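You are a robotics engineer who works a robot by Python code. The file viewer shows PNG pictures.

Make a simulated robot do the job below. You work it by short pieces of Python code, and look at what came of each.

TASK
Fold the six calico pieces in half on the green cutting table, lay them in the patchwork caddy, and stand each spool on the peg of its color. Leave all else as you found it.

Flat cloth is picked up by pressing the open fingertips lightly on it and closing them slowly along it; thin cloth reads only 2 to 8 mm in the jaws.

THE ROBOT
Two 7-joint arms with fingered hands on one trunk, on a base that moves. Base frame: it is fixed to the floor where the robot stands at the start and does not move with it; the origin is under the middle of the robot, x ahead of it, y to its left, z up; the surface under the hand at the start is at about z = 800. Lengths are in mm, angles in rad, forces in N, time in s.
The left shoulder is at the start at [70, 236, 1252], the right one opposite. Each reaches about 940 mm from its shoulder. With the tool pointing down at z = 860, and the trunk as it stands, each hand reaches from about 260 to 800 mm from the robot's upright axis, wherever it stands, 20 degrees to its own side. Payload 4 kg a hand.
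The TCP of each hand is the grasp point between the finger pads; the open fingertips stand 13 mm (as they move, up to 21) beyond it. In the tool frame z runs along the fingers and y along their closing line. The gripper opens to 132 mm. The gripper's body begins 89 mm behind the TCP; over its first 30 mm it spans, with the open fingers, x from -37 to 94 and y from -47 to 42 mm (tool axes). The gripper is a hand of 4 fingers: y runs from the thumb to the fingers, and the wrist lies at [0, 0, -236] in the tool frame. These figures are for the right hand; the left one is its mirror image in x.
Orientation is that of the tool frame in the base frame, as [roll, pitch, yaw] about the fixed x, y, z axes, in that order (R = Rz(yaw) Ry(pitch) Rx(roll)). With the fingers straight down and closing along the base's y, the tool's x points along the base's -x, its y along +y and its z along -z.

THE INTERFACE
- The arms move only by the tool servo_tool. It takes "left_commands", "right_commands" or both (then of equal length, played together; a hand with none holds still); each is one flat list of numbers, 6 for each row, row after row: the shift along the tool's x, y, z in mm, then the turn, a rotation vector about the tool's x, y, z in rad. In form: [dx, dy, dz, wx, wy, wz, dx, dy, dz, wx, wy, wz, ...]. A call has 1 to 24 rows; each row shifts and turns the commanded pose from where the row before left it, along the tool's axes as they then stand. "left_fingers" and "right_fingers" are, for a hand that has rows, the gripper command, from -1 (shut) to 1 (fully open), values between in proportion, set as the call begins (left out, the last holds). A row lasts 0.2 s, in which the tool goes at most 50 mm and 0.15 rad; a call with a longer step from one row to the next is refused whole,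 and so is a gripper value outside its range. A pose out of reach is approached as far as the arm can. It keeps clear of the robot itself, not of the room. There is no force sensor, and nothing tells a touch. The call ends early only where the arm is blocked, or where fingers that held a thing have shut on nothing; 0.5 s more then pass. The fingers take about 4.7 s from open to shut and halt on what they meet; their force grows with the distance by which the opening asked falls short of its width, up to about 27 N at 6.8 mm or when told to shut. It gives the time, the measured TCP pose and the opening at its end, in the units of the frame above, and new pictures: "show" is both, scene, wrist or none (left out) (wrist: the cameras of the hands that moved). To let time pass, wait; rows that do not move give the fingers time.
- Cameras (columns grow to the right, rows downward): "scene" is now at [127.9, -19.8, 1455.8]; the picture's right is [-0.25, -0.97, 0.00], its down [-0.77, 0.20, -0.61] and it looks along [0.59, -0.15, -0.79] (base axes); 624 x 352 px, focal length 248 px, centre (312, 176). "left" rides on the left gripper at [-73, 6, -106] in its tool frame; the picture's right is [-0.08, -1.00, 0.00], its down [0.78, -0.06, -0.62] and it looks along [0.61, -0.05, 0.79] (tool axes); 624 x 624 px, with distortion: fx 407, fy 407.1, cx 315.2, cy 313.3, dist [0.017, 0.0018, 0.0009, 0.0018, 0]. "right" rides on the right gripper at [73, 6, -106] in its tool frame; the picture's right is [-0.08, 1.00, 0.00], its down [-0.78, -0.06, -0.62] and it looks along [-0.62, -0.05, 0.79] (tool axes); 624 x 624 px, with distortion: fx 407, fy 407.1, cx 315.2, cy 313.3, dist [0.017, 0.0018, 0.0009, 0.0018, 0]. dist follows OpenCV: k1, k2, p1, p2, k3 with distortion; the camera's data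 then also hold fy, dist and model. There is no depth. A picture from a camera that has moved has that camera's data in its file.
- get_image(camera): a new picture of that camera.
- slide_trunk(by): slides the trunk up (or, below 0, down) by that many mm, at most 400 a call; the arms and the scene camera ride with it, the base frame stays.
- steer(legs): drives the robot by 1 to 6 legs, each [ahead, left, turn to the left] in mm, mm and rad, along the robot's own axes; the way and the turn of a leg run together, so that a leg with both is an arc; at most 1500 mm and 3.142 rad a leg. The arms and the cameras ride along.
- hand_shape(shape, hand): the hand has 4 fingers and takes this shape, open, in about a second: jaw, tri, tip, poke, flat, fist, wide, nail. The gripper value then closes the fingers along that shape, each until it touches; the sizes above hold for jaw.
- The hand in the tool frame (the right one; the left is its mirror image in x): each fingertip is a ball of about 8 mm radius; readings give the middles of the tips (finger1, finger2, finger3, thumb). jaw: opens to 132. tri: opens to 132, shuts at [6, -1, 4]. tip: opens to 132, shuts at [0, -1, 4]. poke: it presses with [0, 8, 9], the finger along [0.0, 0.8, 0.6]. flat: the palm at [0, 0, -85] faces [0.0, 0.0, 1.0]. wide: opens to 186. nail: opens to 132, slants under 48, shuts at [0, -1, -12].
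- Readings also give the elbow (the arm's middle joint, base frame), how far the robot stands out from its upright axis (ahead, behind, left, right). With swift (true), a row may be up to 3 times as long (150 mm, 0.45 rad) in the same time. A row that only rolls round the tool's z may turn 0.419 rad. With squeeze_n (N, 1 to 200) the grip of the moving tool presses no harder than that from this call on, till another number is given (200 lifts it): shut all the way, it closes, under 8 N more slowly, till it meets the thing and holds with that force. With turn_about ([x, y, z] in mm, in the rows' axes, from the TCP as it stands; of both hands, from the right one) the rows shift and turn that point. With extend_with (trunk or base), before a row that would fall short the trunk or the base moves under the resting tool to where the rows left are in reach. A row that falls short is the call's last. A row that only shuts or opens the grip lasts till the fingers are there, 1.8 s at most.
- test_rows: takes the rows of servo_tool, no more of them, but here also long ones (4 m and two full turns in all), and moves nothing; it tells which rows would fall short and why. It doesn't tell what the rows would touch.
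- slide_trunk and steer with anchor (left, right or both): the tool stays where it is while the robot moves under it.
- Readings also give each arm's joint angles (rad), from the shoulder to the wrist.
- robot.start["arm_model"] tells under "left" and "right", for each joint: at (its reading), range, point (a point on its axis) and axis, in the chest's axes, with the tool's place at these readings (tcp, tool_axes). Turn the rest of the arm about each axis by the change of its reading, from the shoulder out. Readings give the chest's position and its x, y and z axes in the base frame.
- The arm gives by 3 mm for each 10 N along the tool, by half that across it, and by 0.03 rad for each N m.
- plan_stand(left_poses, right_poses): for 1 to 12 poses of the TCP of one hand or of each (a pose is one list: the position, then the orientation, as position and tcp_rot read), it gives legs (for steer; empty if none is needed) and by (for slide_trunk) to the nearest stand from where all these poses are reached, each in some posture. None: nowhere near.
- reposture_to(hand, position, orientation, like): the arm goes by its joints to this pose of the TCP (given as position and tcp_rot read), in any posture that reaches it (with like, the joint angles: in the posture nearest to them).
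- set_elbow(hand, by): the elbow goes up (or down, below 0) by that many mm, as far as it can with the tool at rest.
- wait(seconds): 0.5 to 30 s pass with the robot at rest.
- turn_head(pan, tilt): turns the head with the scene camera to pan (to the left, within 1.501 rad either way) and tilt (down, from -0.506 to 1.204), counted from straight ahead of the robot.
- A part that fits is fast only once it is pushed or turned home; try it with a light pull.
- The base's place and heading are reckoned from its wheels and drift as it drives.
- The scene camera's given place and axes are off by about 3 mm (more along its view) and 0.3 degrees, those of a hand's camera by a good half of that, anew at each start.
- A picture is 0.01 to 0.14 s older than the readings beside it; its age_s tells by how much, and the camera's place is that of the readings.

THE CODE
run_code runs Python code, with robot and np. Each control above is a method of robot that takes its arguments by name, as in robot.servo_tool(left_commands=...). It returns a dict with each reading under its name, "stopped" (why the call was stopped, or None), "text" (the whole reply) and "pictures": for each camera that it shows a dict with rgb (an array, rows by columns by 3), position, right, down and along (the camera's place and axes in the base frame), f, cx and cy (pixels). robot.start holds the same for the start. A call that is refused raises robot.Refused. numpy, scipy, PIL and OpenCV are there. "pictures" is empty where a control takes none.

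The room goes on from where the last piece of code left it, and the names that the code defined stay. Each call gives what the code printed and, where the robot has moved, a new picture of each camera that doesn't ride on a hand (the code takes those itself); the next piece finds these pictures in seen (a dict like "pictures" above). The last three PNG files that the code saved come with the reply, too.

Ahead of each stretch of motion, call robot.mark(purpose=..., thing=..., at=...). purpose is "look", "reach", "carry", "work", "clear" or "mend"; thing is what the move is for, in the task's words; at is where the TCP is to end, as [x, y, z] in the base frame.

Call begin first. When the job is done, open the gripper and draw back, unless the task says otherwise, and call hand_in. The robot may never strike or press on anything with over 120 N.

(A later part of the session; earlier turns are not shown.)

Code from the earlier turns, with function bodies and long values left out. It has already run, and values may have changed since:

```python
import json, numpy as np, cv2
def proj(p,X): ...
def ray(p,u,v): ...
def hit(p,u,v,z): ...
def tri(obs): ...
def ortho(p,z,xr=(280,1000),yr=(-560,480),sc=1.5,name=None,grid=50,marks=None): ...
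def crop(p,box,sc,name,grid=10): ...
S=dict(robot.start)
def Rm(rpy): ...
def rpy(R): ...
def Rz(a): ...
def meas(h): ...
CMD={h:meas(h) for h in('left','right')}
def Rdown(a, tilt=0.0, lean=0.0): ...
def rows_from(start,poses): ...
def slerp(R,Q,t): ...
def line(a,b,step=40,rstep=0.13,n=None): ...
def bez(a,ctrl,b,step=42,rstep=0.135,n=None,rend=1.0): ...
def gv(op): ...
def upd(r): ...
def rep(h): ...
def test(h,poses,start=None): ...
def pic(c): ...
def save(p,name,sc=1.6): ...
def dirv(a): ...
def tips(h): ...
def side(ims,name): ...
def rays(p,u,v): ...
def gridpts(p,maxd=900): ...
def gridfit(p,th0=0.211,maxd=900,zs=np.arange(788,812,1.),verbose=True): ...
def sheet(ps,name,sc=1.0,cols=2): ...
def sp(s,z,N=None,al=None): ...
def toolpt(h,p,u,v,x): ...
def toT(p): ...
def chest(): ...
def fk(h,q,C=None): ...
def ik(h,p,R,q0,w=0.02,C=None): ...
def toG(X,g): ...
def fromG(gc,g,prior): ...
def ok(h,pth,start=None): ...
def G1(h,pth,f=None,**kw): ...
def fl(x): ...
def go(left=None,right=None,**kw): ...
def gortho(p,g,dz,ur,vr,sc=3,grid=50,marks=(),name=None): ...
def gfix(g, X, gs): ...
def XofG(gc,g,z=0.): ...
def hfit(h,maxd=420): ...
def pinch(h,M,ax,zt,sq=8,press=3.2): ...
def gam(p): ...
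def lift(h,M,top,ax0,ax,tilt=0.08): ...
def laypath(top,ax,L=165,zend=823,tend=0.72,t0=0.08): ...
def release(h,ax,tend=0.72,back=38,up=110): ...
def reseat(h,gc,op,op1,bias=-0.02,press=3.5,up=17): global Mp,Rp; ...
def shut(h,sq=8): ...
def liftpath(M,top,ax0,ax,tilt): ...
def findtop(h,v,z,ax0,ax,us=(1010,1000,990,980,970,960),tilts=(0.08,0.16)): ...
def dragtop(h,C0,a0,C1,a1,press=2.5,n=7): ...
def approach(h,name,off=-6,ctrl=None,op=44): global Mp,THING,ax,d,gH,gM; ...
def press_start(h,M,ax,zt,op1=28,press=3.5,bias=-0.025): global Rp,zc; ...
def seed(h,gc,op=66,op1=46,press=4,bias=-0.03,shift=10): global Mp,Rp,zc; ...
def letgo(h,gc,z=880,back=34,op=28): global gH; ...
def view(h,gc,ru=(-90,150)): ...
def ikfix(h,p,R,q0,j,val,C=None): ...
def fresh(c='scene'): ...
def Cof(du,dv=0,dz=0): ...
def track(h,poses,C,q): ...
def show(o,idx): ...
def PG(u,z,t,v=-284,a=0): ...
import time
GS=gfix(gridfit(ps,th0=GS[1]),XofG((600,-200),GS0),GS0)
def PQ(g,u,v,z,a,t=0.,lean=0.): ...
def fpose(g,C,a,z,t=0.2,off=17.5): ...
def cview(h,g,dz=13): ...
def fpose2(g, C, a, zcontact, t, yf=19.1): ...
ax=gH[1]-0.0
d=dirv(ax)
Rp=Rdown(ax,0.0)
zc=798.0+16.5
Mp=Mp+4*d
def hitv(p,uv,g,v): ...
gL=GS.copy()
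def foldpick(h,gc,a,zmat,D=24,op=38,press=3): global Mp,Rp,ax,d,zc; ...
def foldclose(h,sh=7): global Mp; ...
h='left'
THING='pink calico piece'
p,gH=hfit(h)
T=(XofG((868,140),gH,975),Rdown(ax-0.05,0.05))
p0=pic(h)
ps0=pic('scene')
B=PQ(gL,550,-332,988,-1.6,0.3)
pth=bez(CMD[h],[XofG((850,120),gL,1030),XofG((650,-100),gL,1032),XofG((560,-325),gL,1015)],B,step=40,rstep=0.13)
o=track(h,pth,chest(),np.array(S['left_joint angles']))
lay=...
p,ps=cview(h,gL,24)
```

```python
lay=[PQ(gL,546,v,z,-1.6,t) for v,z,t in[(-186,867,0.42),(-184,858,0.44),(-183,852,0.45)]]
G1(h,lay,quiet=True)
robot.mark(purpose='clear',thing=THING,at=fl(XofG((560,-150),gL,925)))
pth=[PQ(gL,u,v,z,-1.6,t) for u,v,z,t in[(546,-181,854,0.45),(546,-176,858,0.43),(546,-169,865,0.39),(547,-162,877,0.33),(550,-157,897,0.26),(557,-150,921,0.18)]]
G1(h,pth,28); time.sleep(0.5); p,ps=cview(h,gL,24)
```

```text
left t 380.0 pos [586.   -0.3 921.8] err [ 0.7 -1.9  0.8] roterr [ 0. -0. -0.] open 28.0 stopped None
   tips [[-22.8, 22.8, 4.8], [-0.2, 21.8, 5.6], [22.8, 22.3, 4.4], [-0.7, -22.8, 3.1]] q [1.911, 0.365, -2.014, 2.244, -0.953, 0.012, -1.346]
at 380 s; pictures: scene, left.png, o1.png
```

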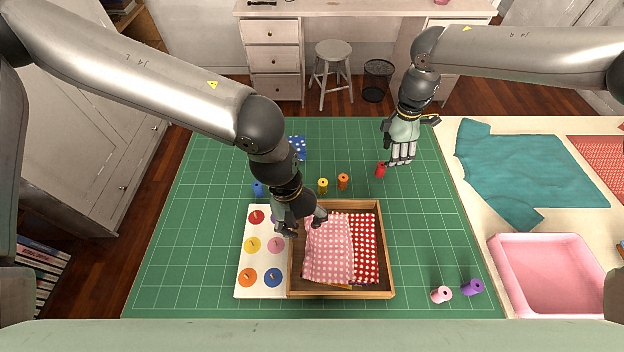

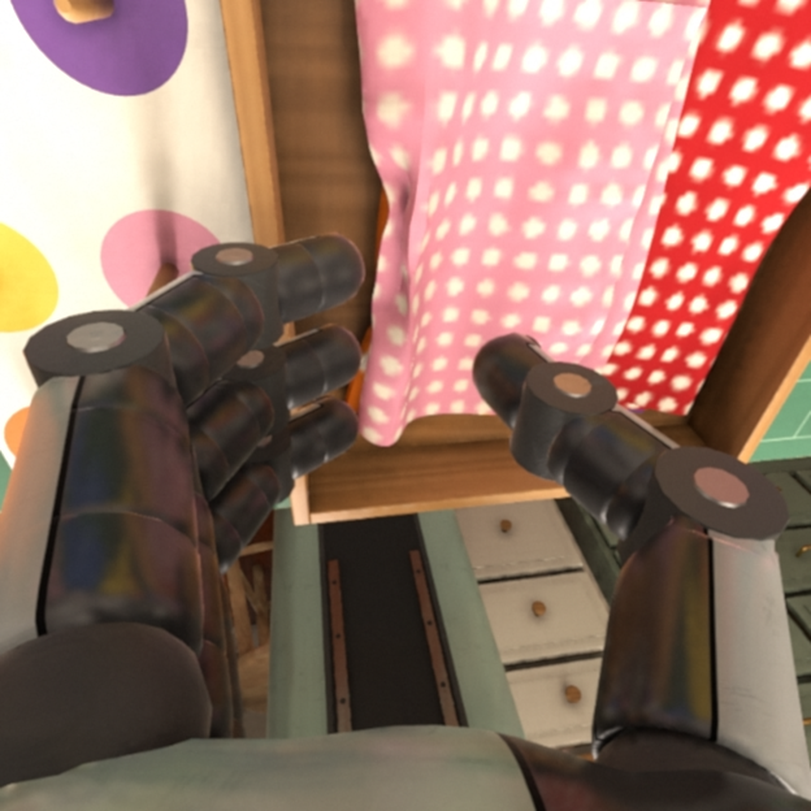

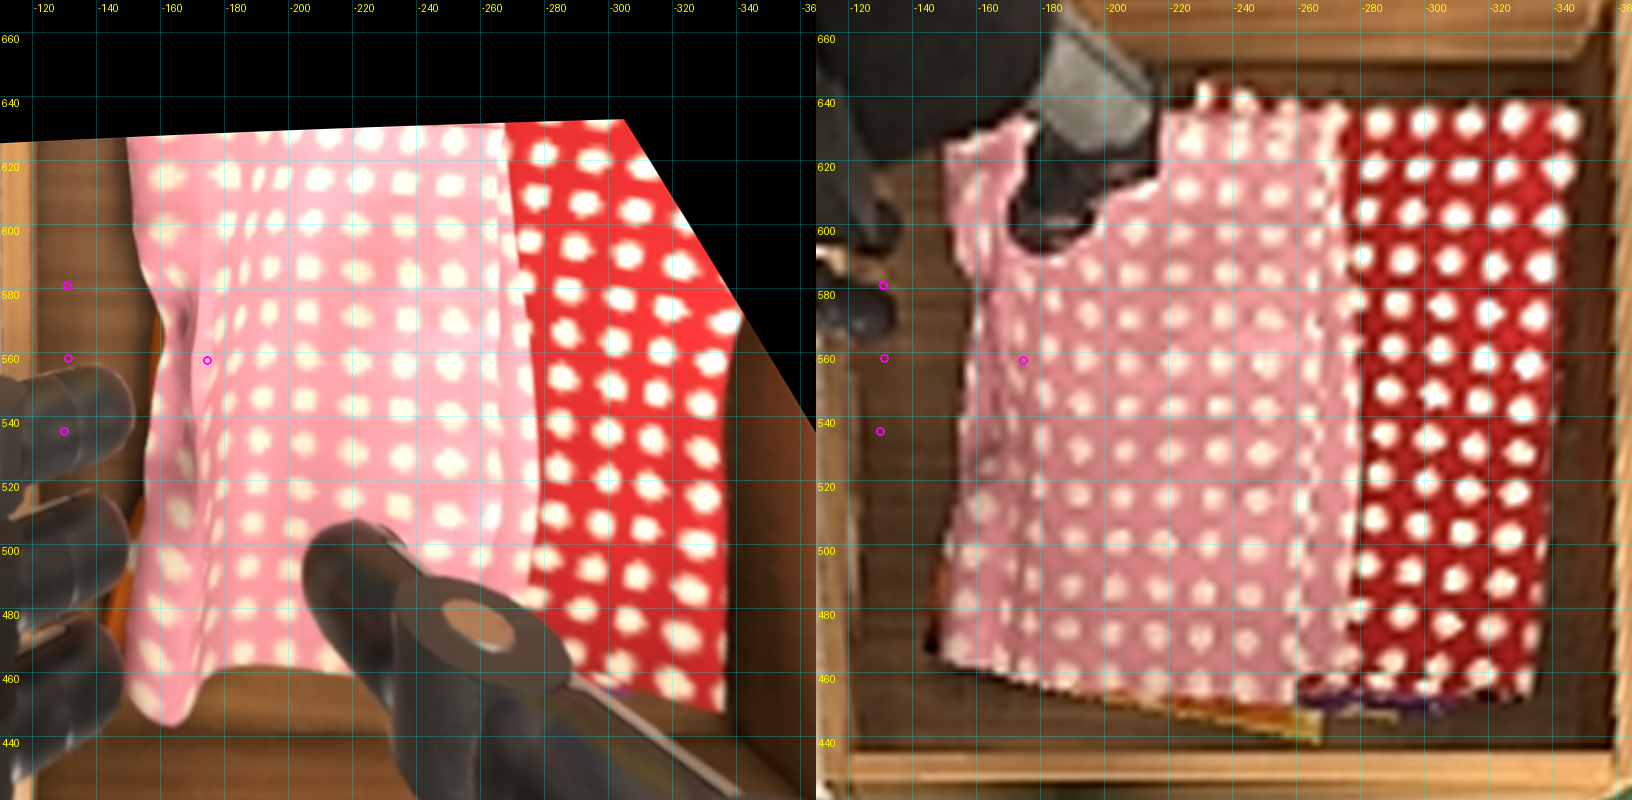

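```python
THING='blue calico piece'
B=PQ(GS,846,-50,876,0.03)
robot.mark(purpose='reach',thing=THING,at=fl(B[0]))
pth=bez(CMD['left'],[XofG((585,-130),gL,950),XofG((815,-55),gL,935)],B,step=34)
G1('left',pth,38); p,gH=hfit(h); view(h,(880,-57),(-90,130))
```

```text
left t 383.7 pos [845.5 162.1 875.6] err [ 2.  -1.6 -0.4] roterr [ 0.01 -0.   -0.  ] open 37.5 stopped None
   tips [[-23.3, 26.8, 5.1], [-0.1, 26.7, 4.9], [23.1, 27.8, 5.1], [-0.4, -28.3, 4.6]] q [1.695, 0.157, -2.114, 1.023, -1.173, 0.363, -0.637]
n 7096 z,th,u0,v0 [796.65   0.23  11.5   21.47] med res 0.45
at 384 s; pictures: scene, o1.png, left.png
```

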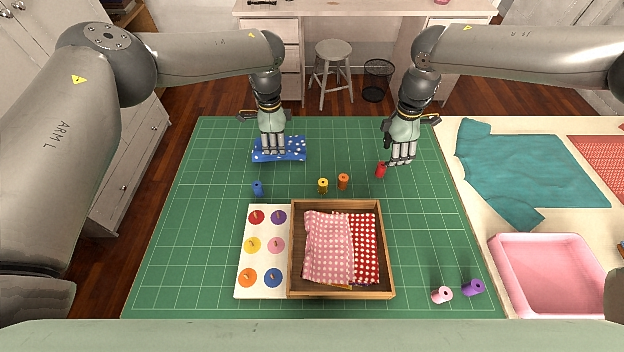

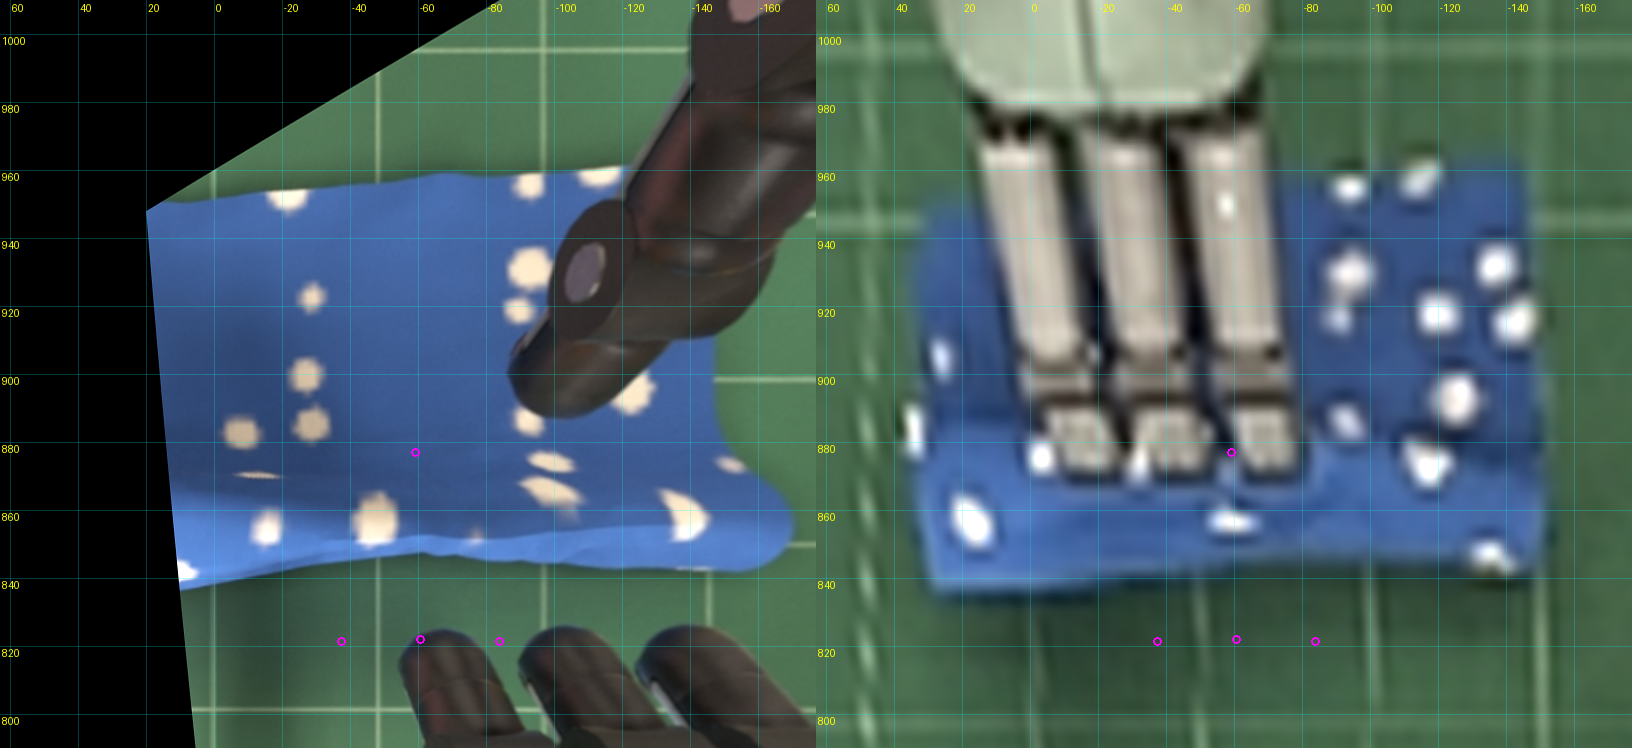

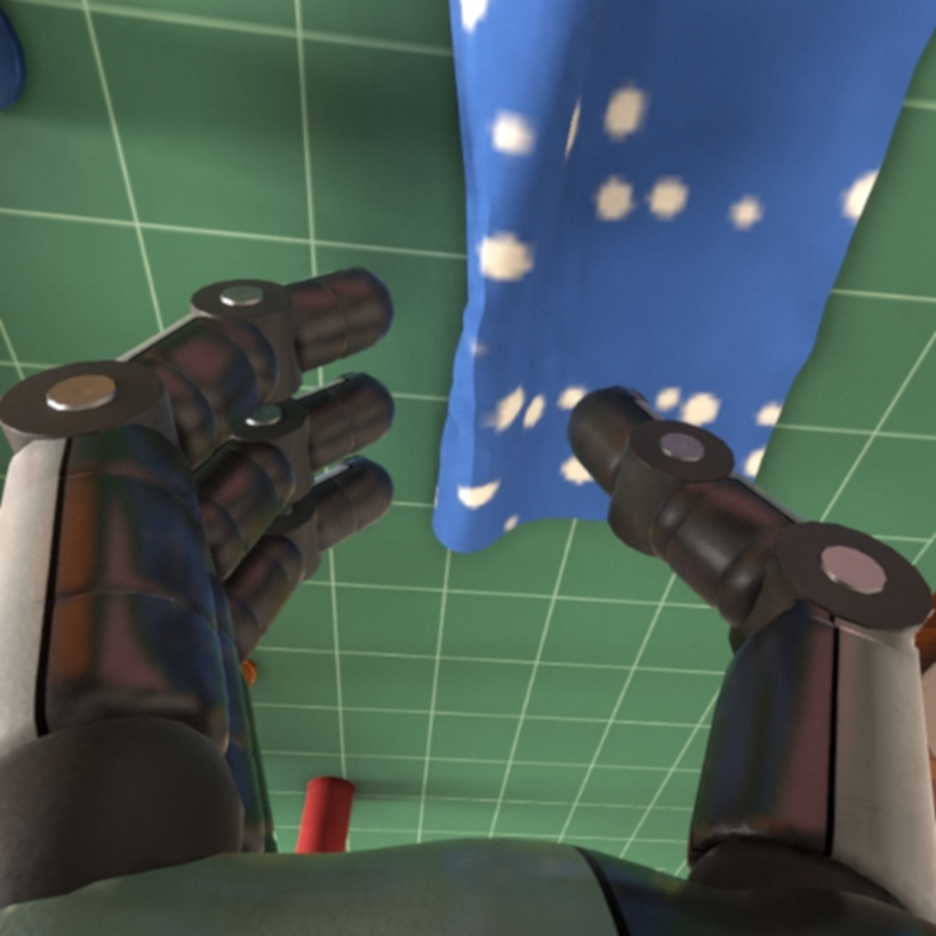

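```python
foldpick('left',(852,-58),0.05,gH[0],D=27)
```

```text
left t 385.1 pos [849.2 164.7 812.1] err [ 2.3 -1.6  2. ] roterr [-0. -0. -0.] open 38.0 stopped None
   tips [[-23.3, 26.8, 5.1], [-0.1, 26.7, 4.9], [23.1, 27.8, 5.1], [0.5, -28.5, 2.6]] q [1.567, 0.106, -2.15, 0.881, -1.094, 0.351, -0.654]
left t 386.4 pos [875.8 171.3 811.3] err [ 3.  -2.6  1.2] roterr [ 0. -0. -0.] open 36.5 stopped None
   tips [[-23.3, 26.8, 5.1], [-0.2, 24.9, 4.9], [23.1, 27.8, 5.1], [0.1, -26.9, 3.6]] q [1.52, -0.03, -2.265, 0.588, -1.091, 0.525, -0.75]
at 387 s; pictures: scene, left.png, o1.png
```

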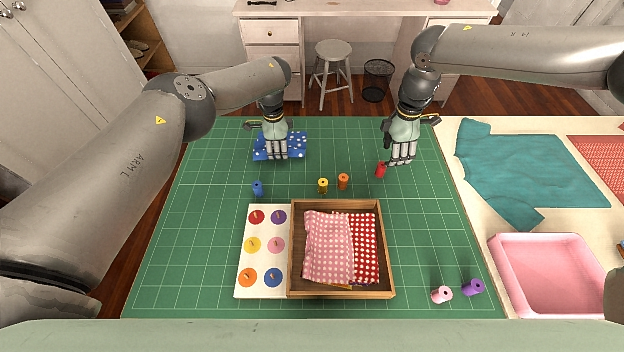

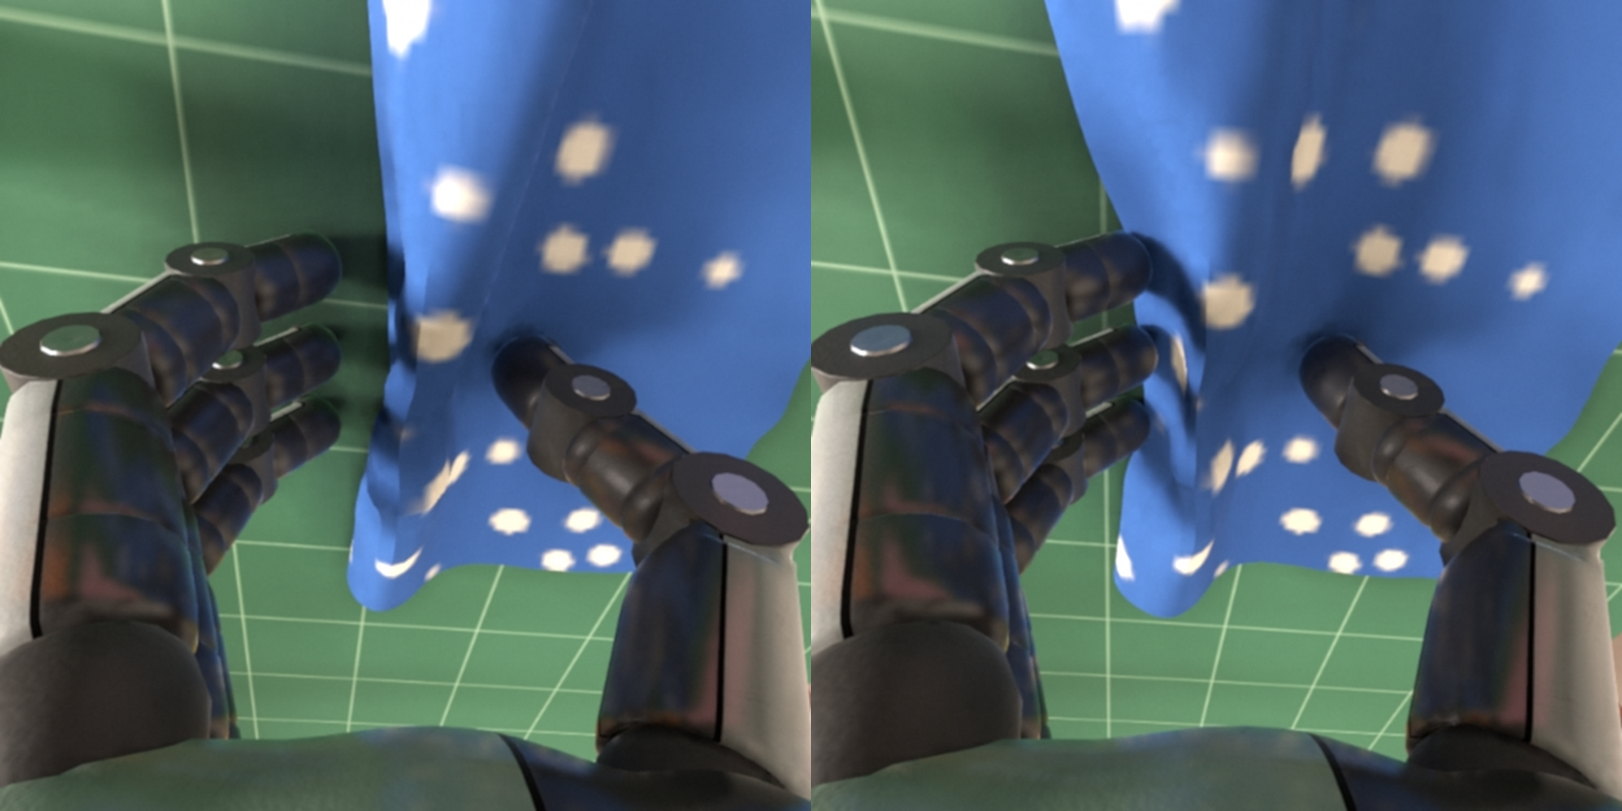

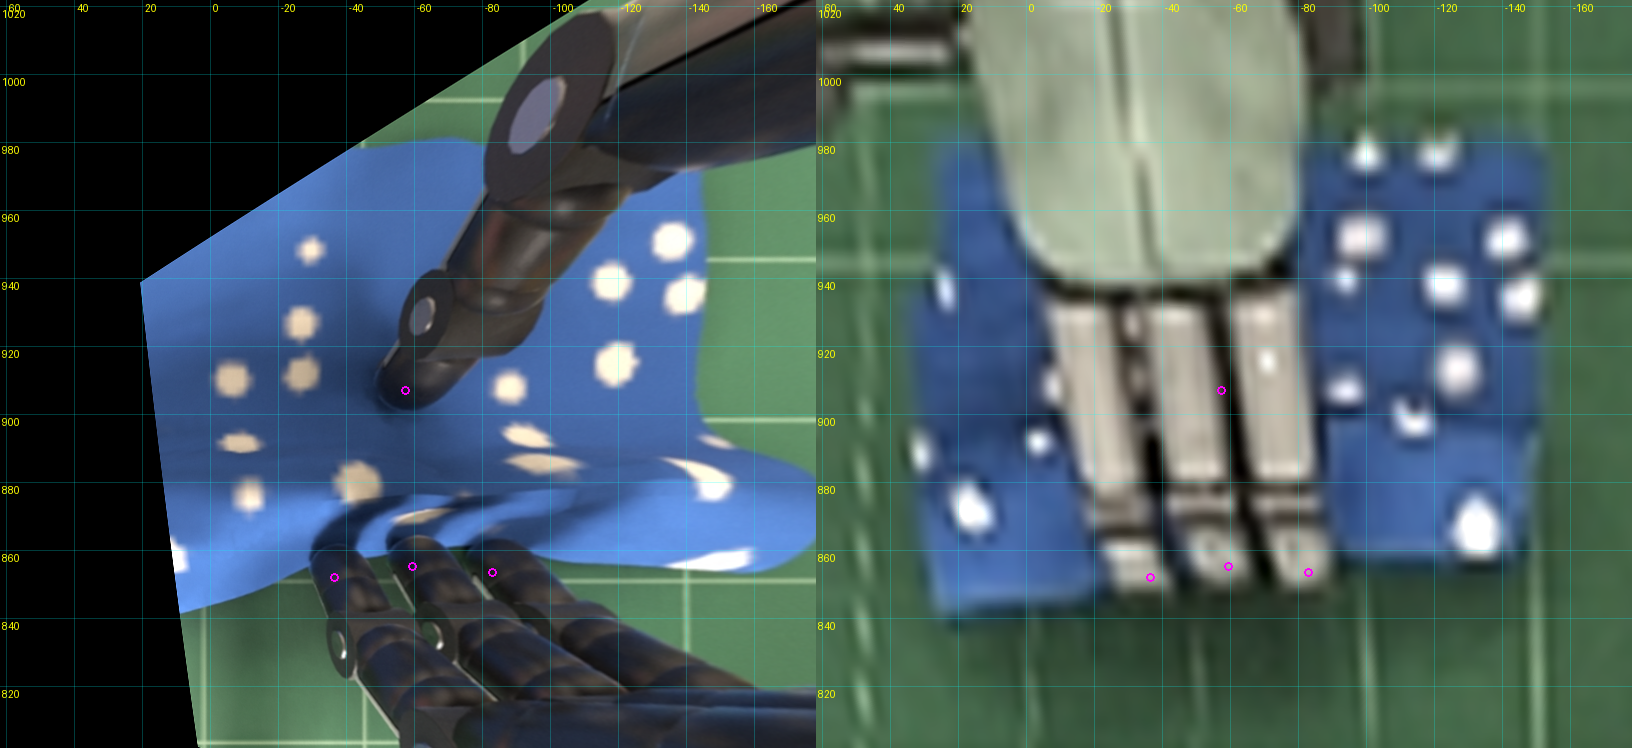

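```python
foldclose('left',9)
```

```text
left t 390.8 pos [865.7 170.4 815.7] err [ 1.5 -1.   1.3] roterr [-0. -0. -0.] open 2.2 stopped None
   tips [[-22.4, 5.6, 3.7], [0.5, 10.9, 4.9], [22.6, 4.9, 3.5], [0.1, -7.6, 2.4]] q [1.553, 0.044, -2.19, 0.735, -1.103, 0.431, -0.716]
tipdist 18.67243958351452
at 391 s; pictures: scene, left.png
```

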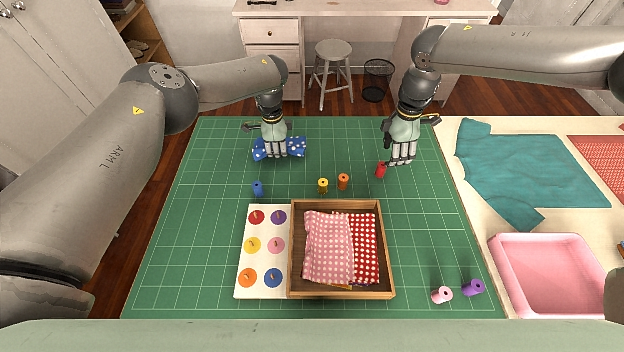

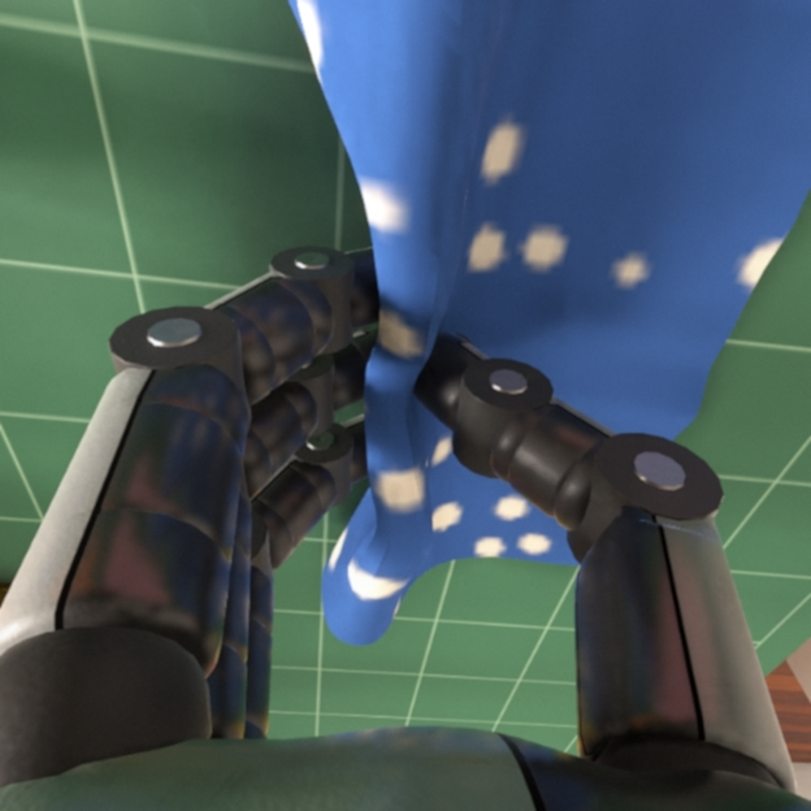

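```python
robot.mark(purpose='carry',thing=THING,at=fl(XofG((546,-215),gL,865)))
T=(XofG((878,-60),gH,965),Rdown(ax-0.05,0.05))
pth=[(Mp+[0,0,zc+9],Rp),(Mp+3*d+[0,0,zc+23],Rp)]; pth+=bez(pth[-1],[Mp+22*d+[0,0,890]],T,n=5)
B=PQ(gL,550,-345,988,-1.6,0.28)
p2=bez(T,[XofG((865,-65),gL,1035),XofG((640,-130),gL,1030),XofG((556,-335),gL,1015)],B,step=38,rstep=0.13)
print([(toG(a,gL).round().tolist(),round(a[2])) for a,_ in p2])
o=track(h,pth+p2,chest(),np.array(S['left_joint angles'])); show(o,[0,6,9,12,len(o)-1])
G1(h,pth+p2); time.sleep(0.5)
p=pic(h); ps=pic('scene'); save(p,'left.png',1.3); crop(ps,(280,160,450,310),6,'c.png')
```

```text
[([856.0, -62.0], 992), ([826.0, -77.0], 1005), ([795.0, -94.0], 1013), ([765.0, -113.0], 1017), ([735.0, -133.0], 1020), ([706.0, -155.0], 1021), ([679.0, -179.0], 1021), ([653.0, -204.0], 1019), ([628.0, -230.0], 1017), ([605.0, -258.0], 1014), ([584.0, -287.0], 1009), ([565.0, -317.0], 1003), ([550.0, -345.0], 988)]
   0 [ 1.56  0.03 -2.2   0.71 -1.11  0.45 -0.72] 0.0 0.0 elbow [608.  49.] 1227
   6 [ 1.82  0.11 -2.12  0.91 -1.26  0.48 -0.74] 0.0 0.0 elbow [602.  74.] 1320
   9 [ 1.97  0.3  -1.98  1.46 -1.22  0.36 -0.76] 0.0 0.0 elbow [579. 137.] 1370
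   12 [ 2.    0.33 -1.89  1.8  -1.16  0.29 -0.81] 0.0 0.0 elbow [571. 148.] 1383
   19 [ 1.95 -0.06 -1.8   1.88 -0.95  0.18 -1.16] 0.0 0.0 elbow [583.  13.] 1372
left t 395.4 pos [ 622.1 -190.7  989.6] err [-0.2 -0.7  1.6] roterr [-0.  0.  0.] open 2.0 stopped None
   tips [[-22.7, 3.4, 3.3], [0.5, 10.9, 4.9], [22.6, 4.9, 3.5], [0.1, -7.6, 2.4]] q [1.96, -0.056, -1.791, 1.894, -0.951, 0.185, -1.148]
at 396 s; pictures: scene, left.png, c.png
```

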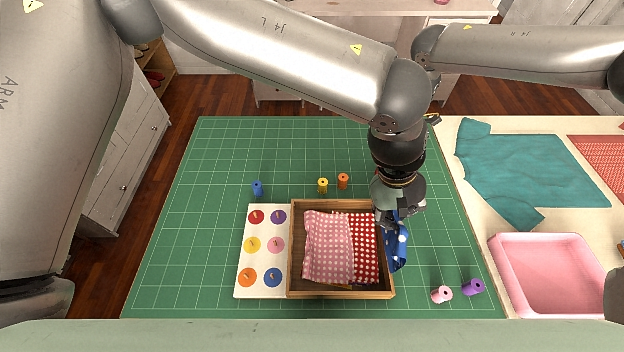

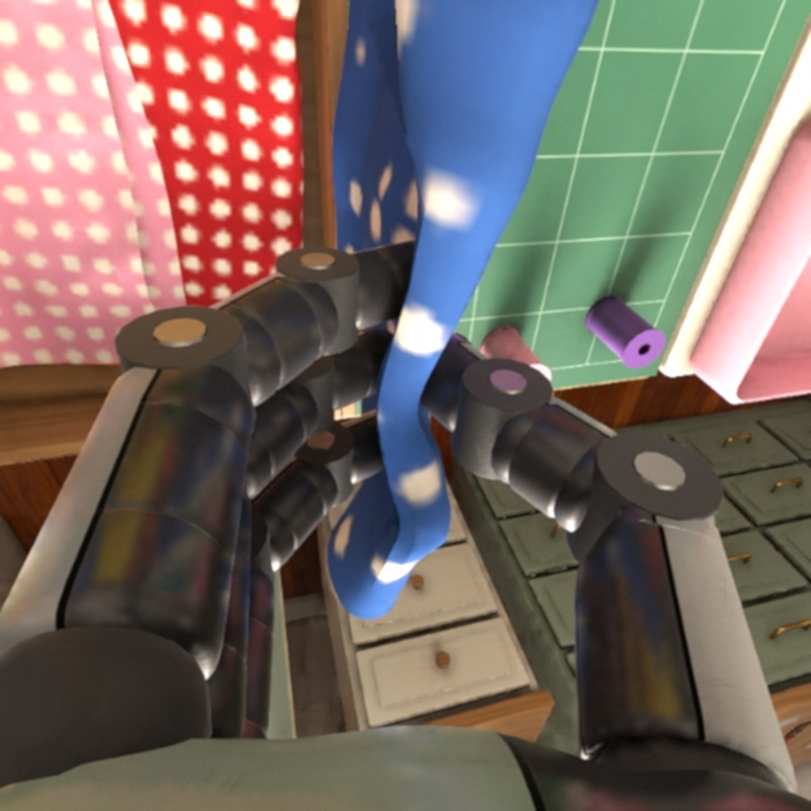

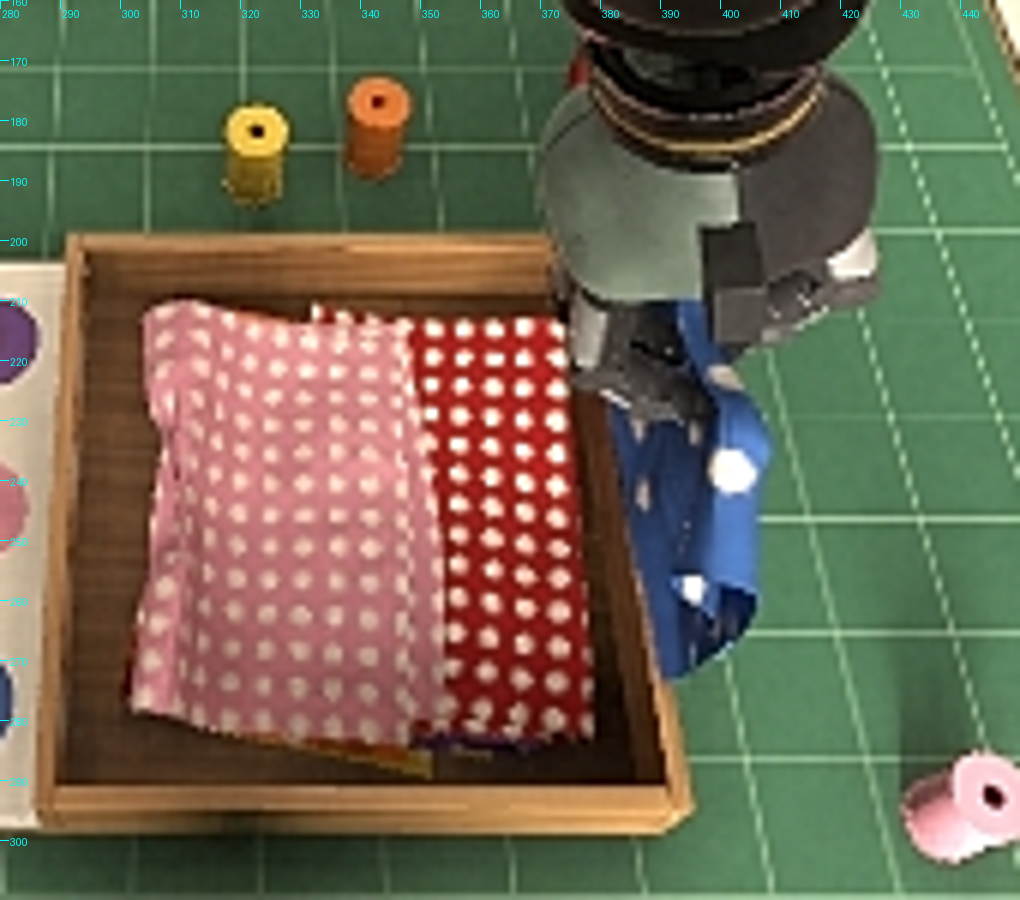

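```python
lay=[PQ(gL,545,v,z,-1.6,t) for v,z,t in[(-336,973,0.28),(-323,957,0.28),(-308,942,0.29),(-291,928,0.31),(-274,914,0.33),(-258,900,0.36),(-244,886,0.39),(-234,873,0.42),(-228,862,0.44)]]
G1(h,lay); p,ps=cview(h,gL,26)
```

```text
left t 399.8 pos [592.4 -78.1 862.5] err [ 1.3 -1.   0.5] roterr [ 0.01  0.   -0.  ] open 2.0 stopped None
   tips [[-22.7, 3.4, 3.3], [0.5, 10.9, 4.9], [22.6, 4.9, 3.5], [0.1, -7.6, 2.4]] q [1.698, 0.332, -2.084, 2.152, -0.667, -0.199, -1.499]
at 400 s; pictures: scene, left.png, o1.png
```

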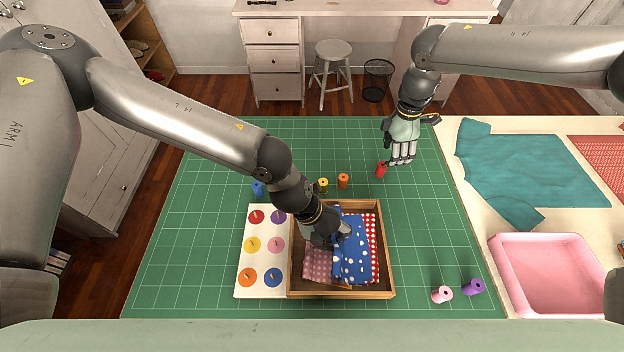

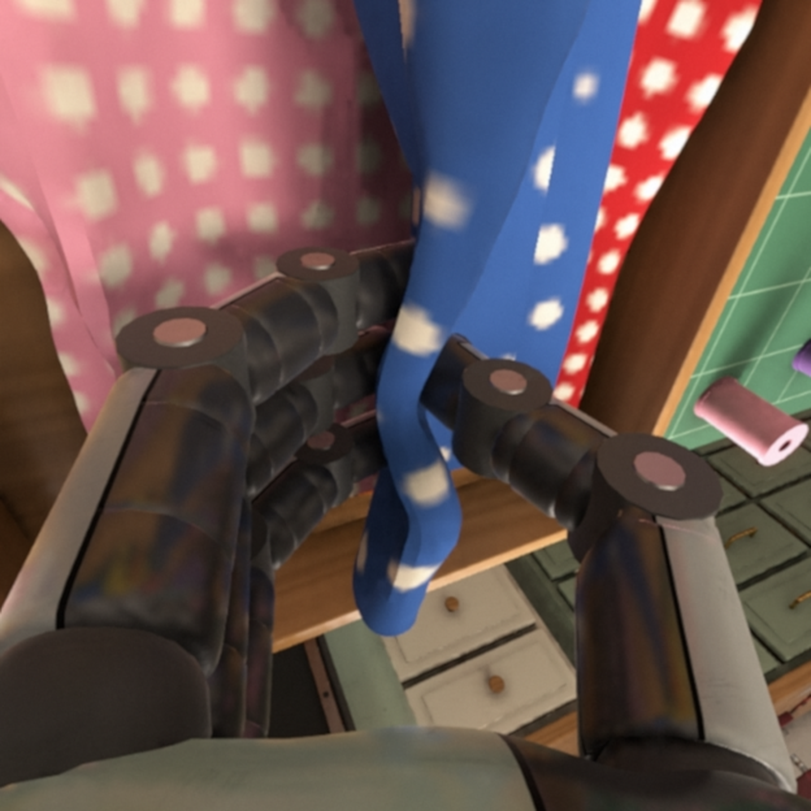

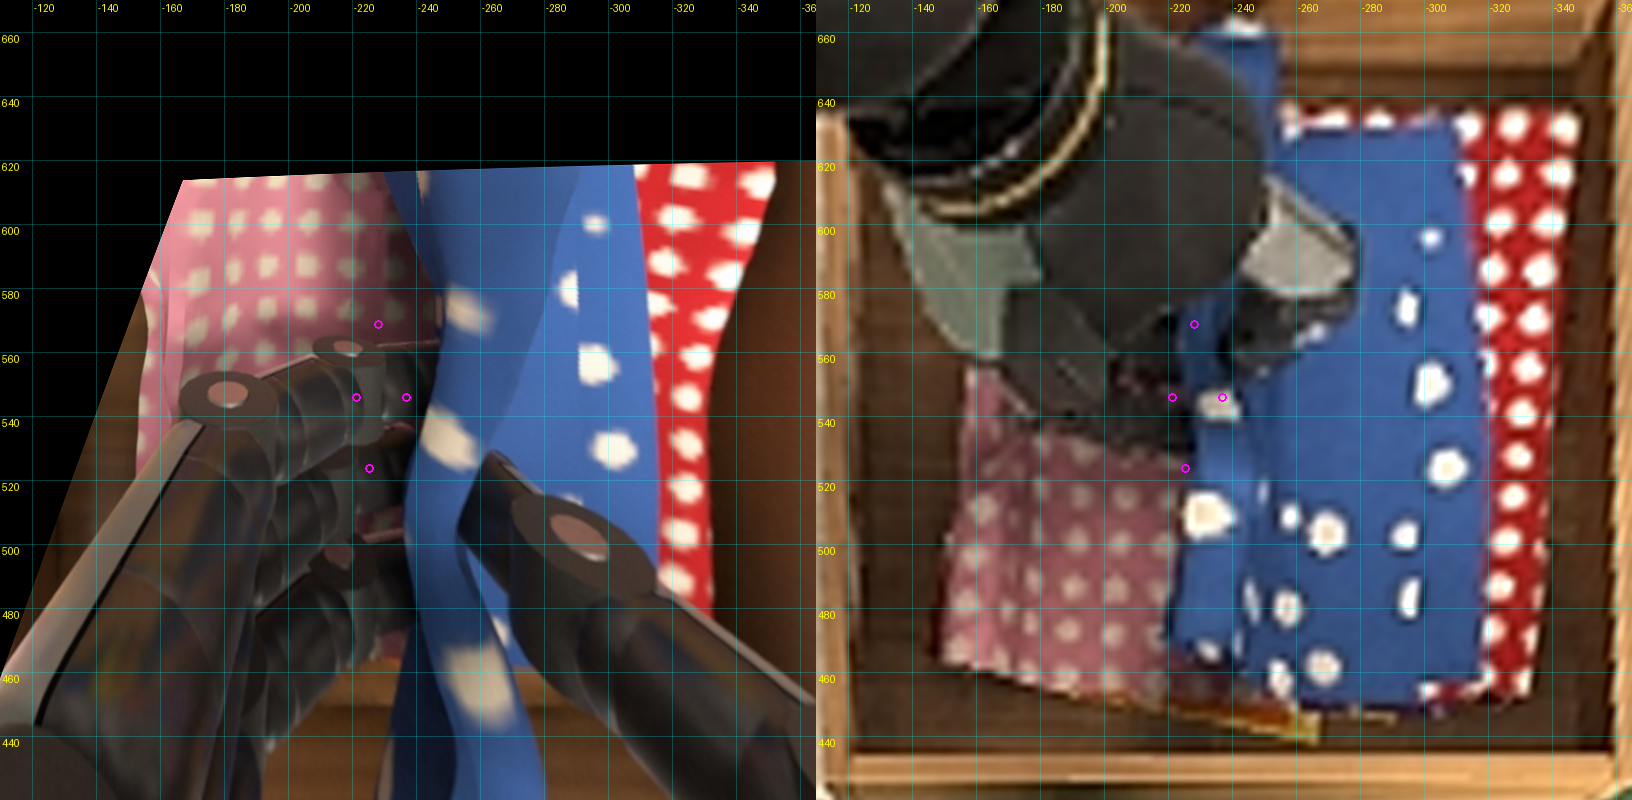

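```python
robot.mark(purpose='clear',thing=THING,at=fl(XofG((545,-283),gL,880)))
pth=[PQ(gL,545,v,z,-1.6,t) for v,z,t in[(-225,858,0.45),(-221,859,0.44),(-214,864,0.41),(-207,875,0.35),(-208,891,0.28),(-222,901,0.2),(-245,902,0.11),(-268,894,0.04),(-283,880,0.0)]]
G1(h,pth,32); time.sleep(0.5); p,ps=cview(h,gL,24)
```

```text
left t 402.2 pos [ 604.2 -131.9  880.7] err [ 0.7 -1.2  0.7] roterr [ 0. -0. -0.] open 31.2 stopped None
   tips [[-23.2, 24.1, 4.9], [0.1, 24.0, 6.2], [22.8, 23.6, 4.9], [0.1, -26.8, 4.1]] q [1.854, -0.206, -1.991, 1.817, -1.044, 0.152, -1.171]
at 402 s; pictures: scene, left.png, o1.png
```

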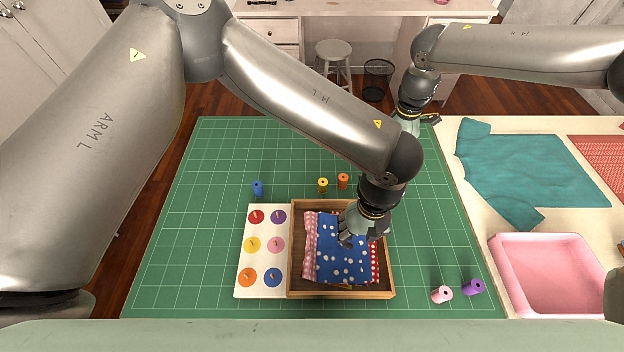

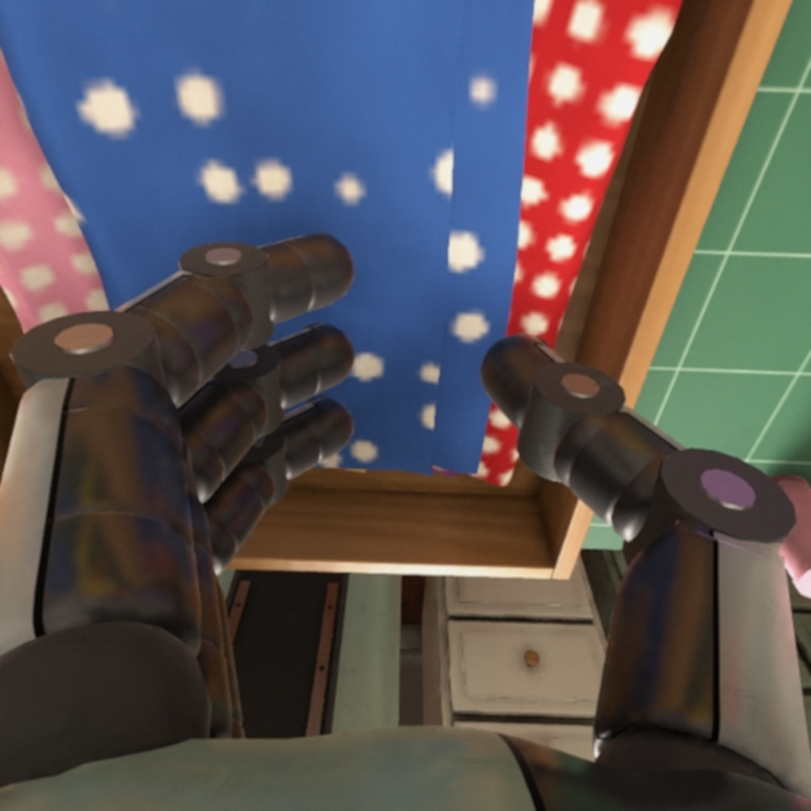

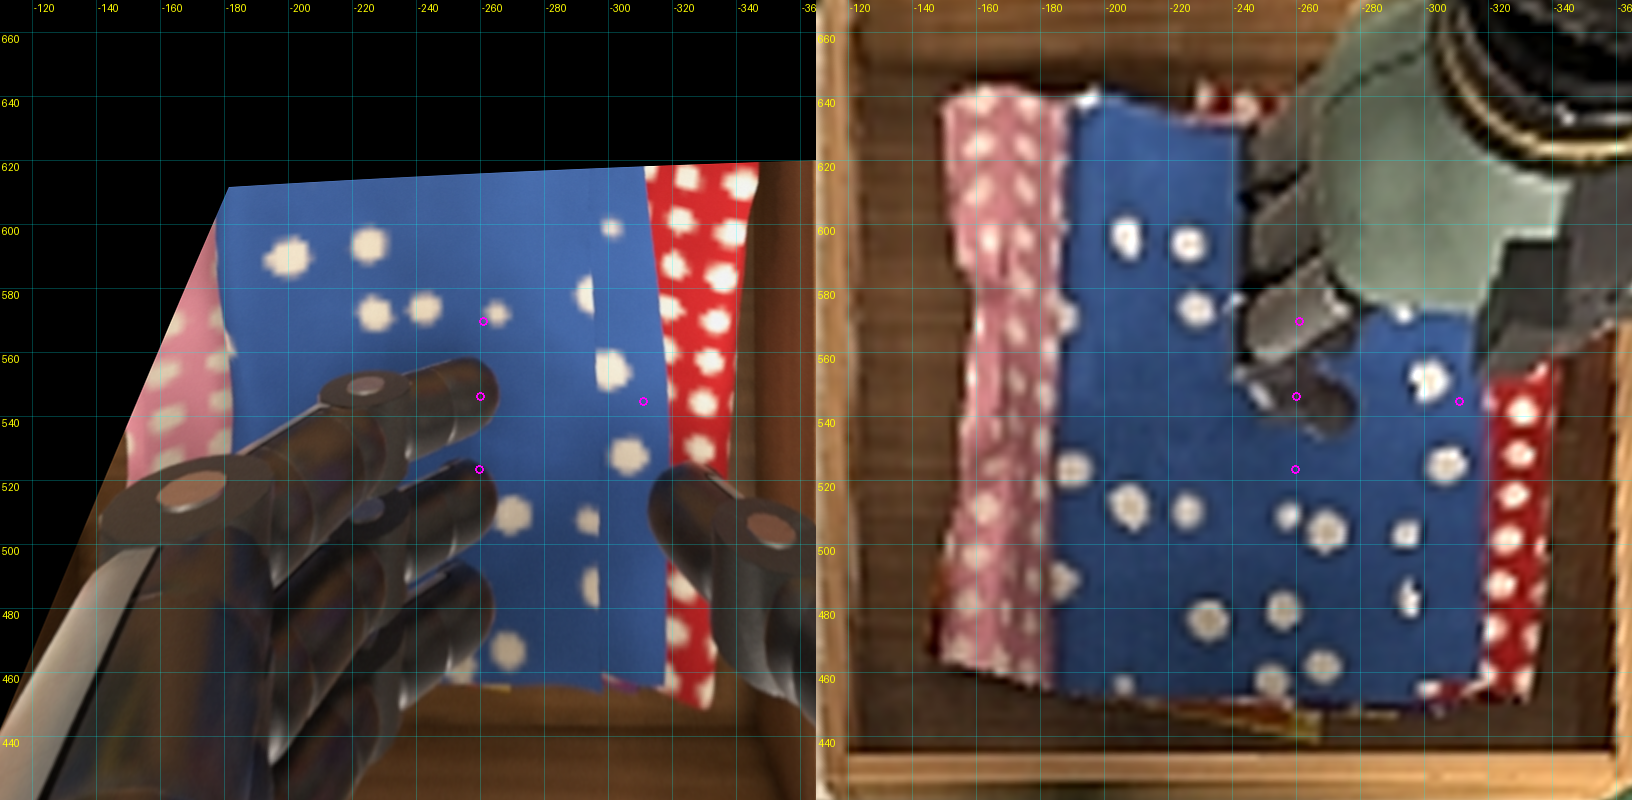

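```python
a=-1.57; dd=dirv(gL[1]+a); off=np.r_[(meas(h)[0]-CMD[h][0])[:2],0]
Pm=XofG((543,-315),gL)-27.5*dd-off; Rn=Rdown(gL[1]+a,-0.075)
robot.mark(purpose='work',thing=THING,at=fl(Pm+8*dd+[0,0,825]))
pth=line(CMD[h],(Pm+[0,0,851],Rn),n=3)+[(Pm+[0,0,z],Rn) for z in(839,830,825)]
G1(h,pth,38,squeeze_n=20); im0=pic(h); save(im0,'left.png',1.3)
```

```text
left t 403.9 pos [ 602.5 -136.3  826.3] err [ 0.6 -1.9  1.3] roterr [ 0. -0. -0.] open 37.2 stopped None
   tips [[-22.5, 27.1, 5.3], [-0.1, 26.8, 6.5], [22.8, 27.5, 4.1], [0.0, -27.5, 4.7]] q [1.693, -0.293, -2.033, 1.662, -1.134, 0.094, -1.208]
at 404 s; pictures: scene, left.png
```

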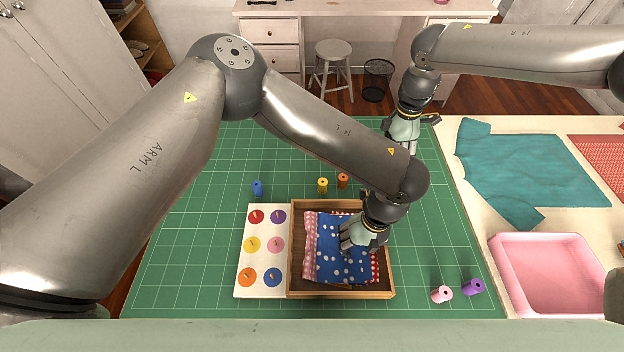

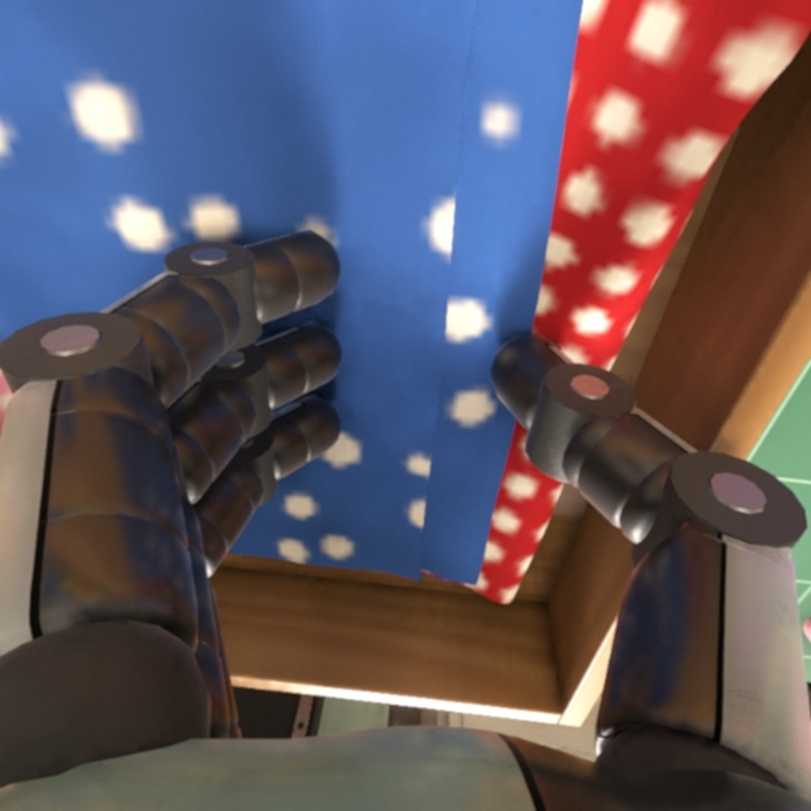

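```python
G1(h,[(Pm+s*dd+[0,0,824],Rn) for s in(3,6,8,8)],23)
p,ps=cview(h,gL,20)
```

```text
left t 405.2 pos [ 604.4 -144.4  824.4] err [ 0.7 -2.2  0.4] roterr [-0. -0. -0.] open 16.0 stopped None
   tips [[-23.3, 12.8, 3.4], [0.1, 11.9, 3.4], [23.2, 13.8, 3.4], [-0.5, -9.5, -0.3]] q [1.688, -0.316, -2.035, 1.63, -1.134, 0.105, -1.213]
at 405 s; pictures: scene, left.png, o1.png
```

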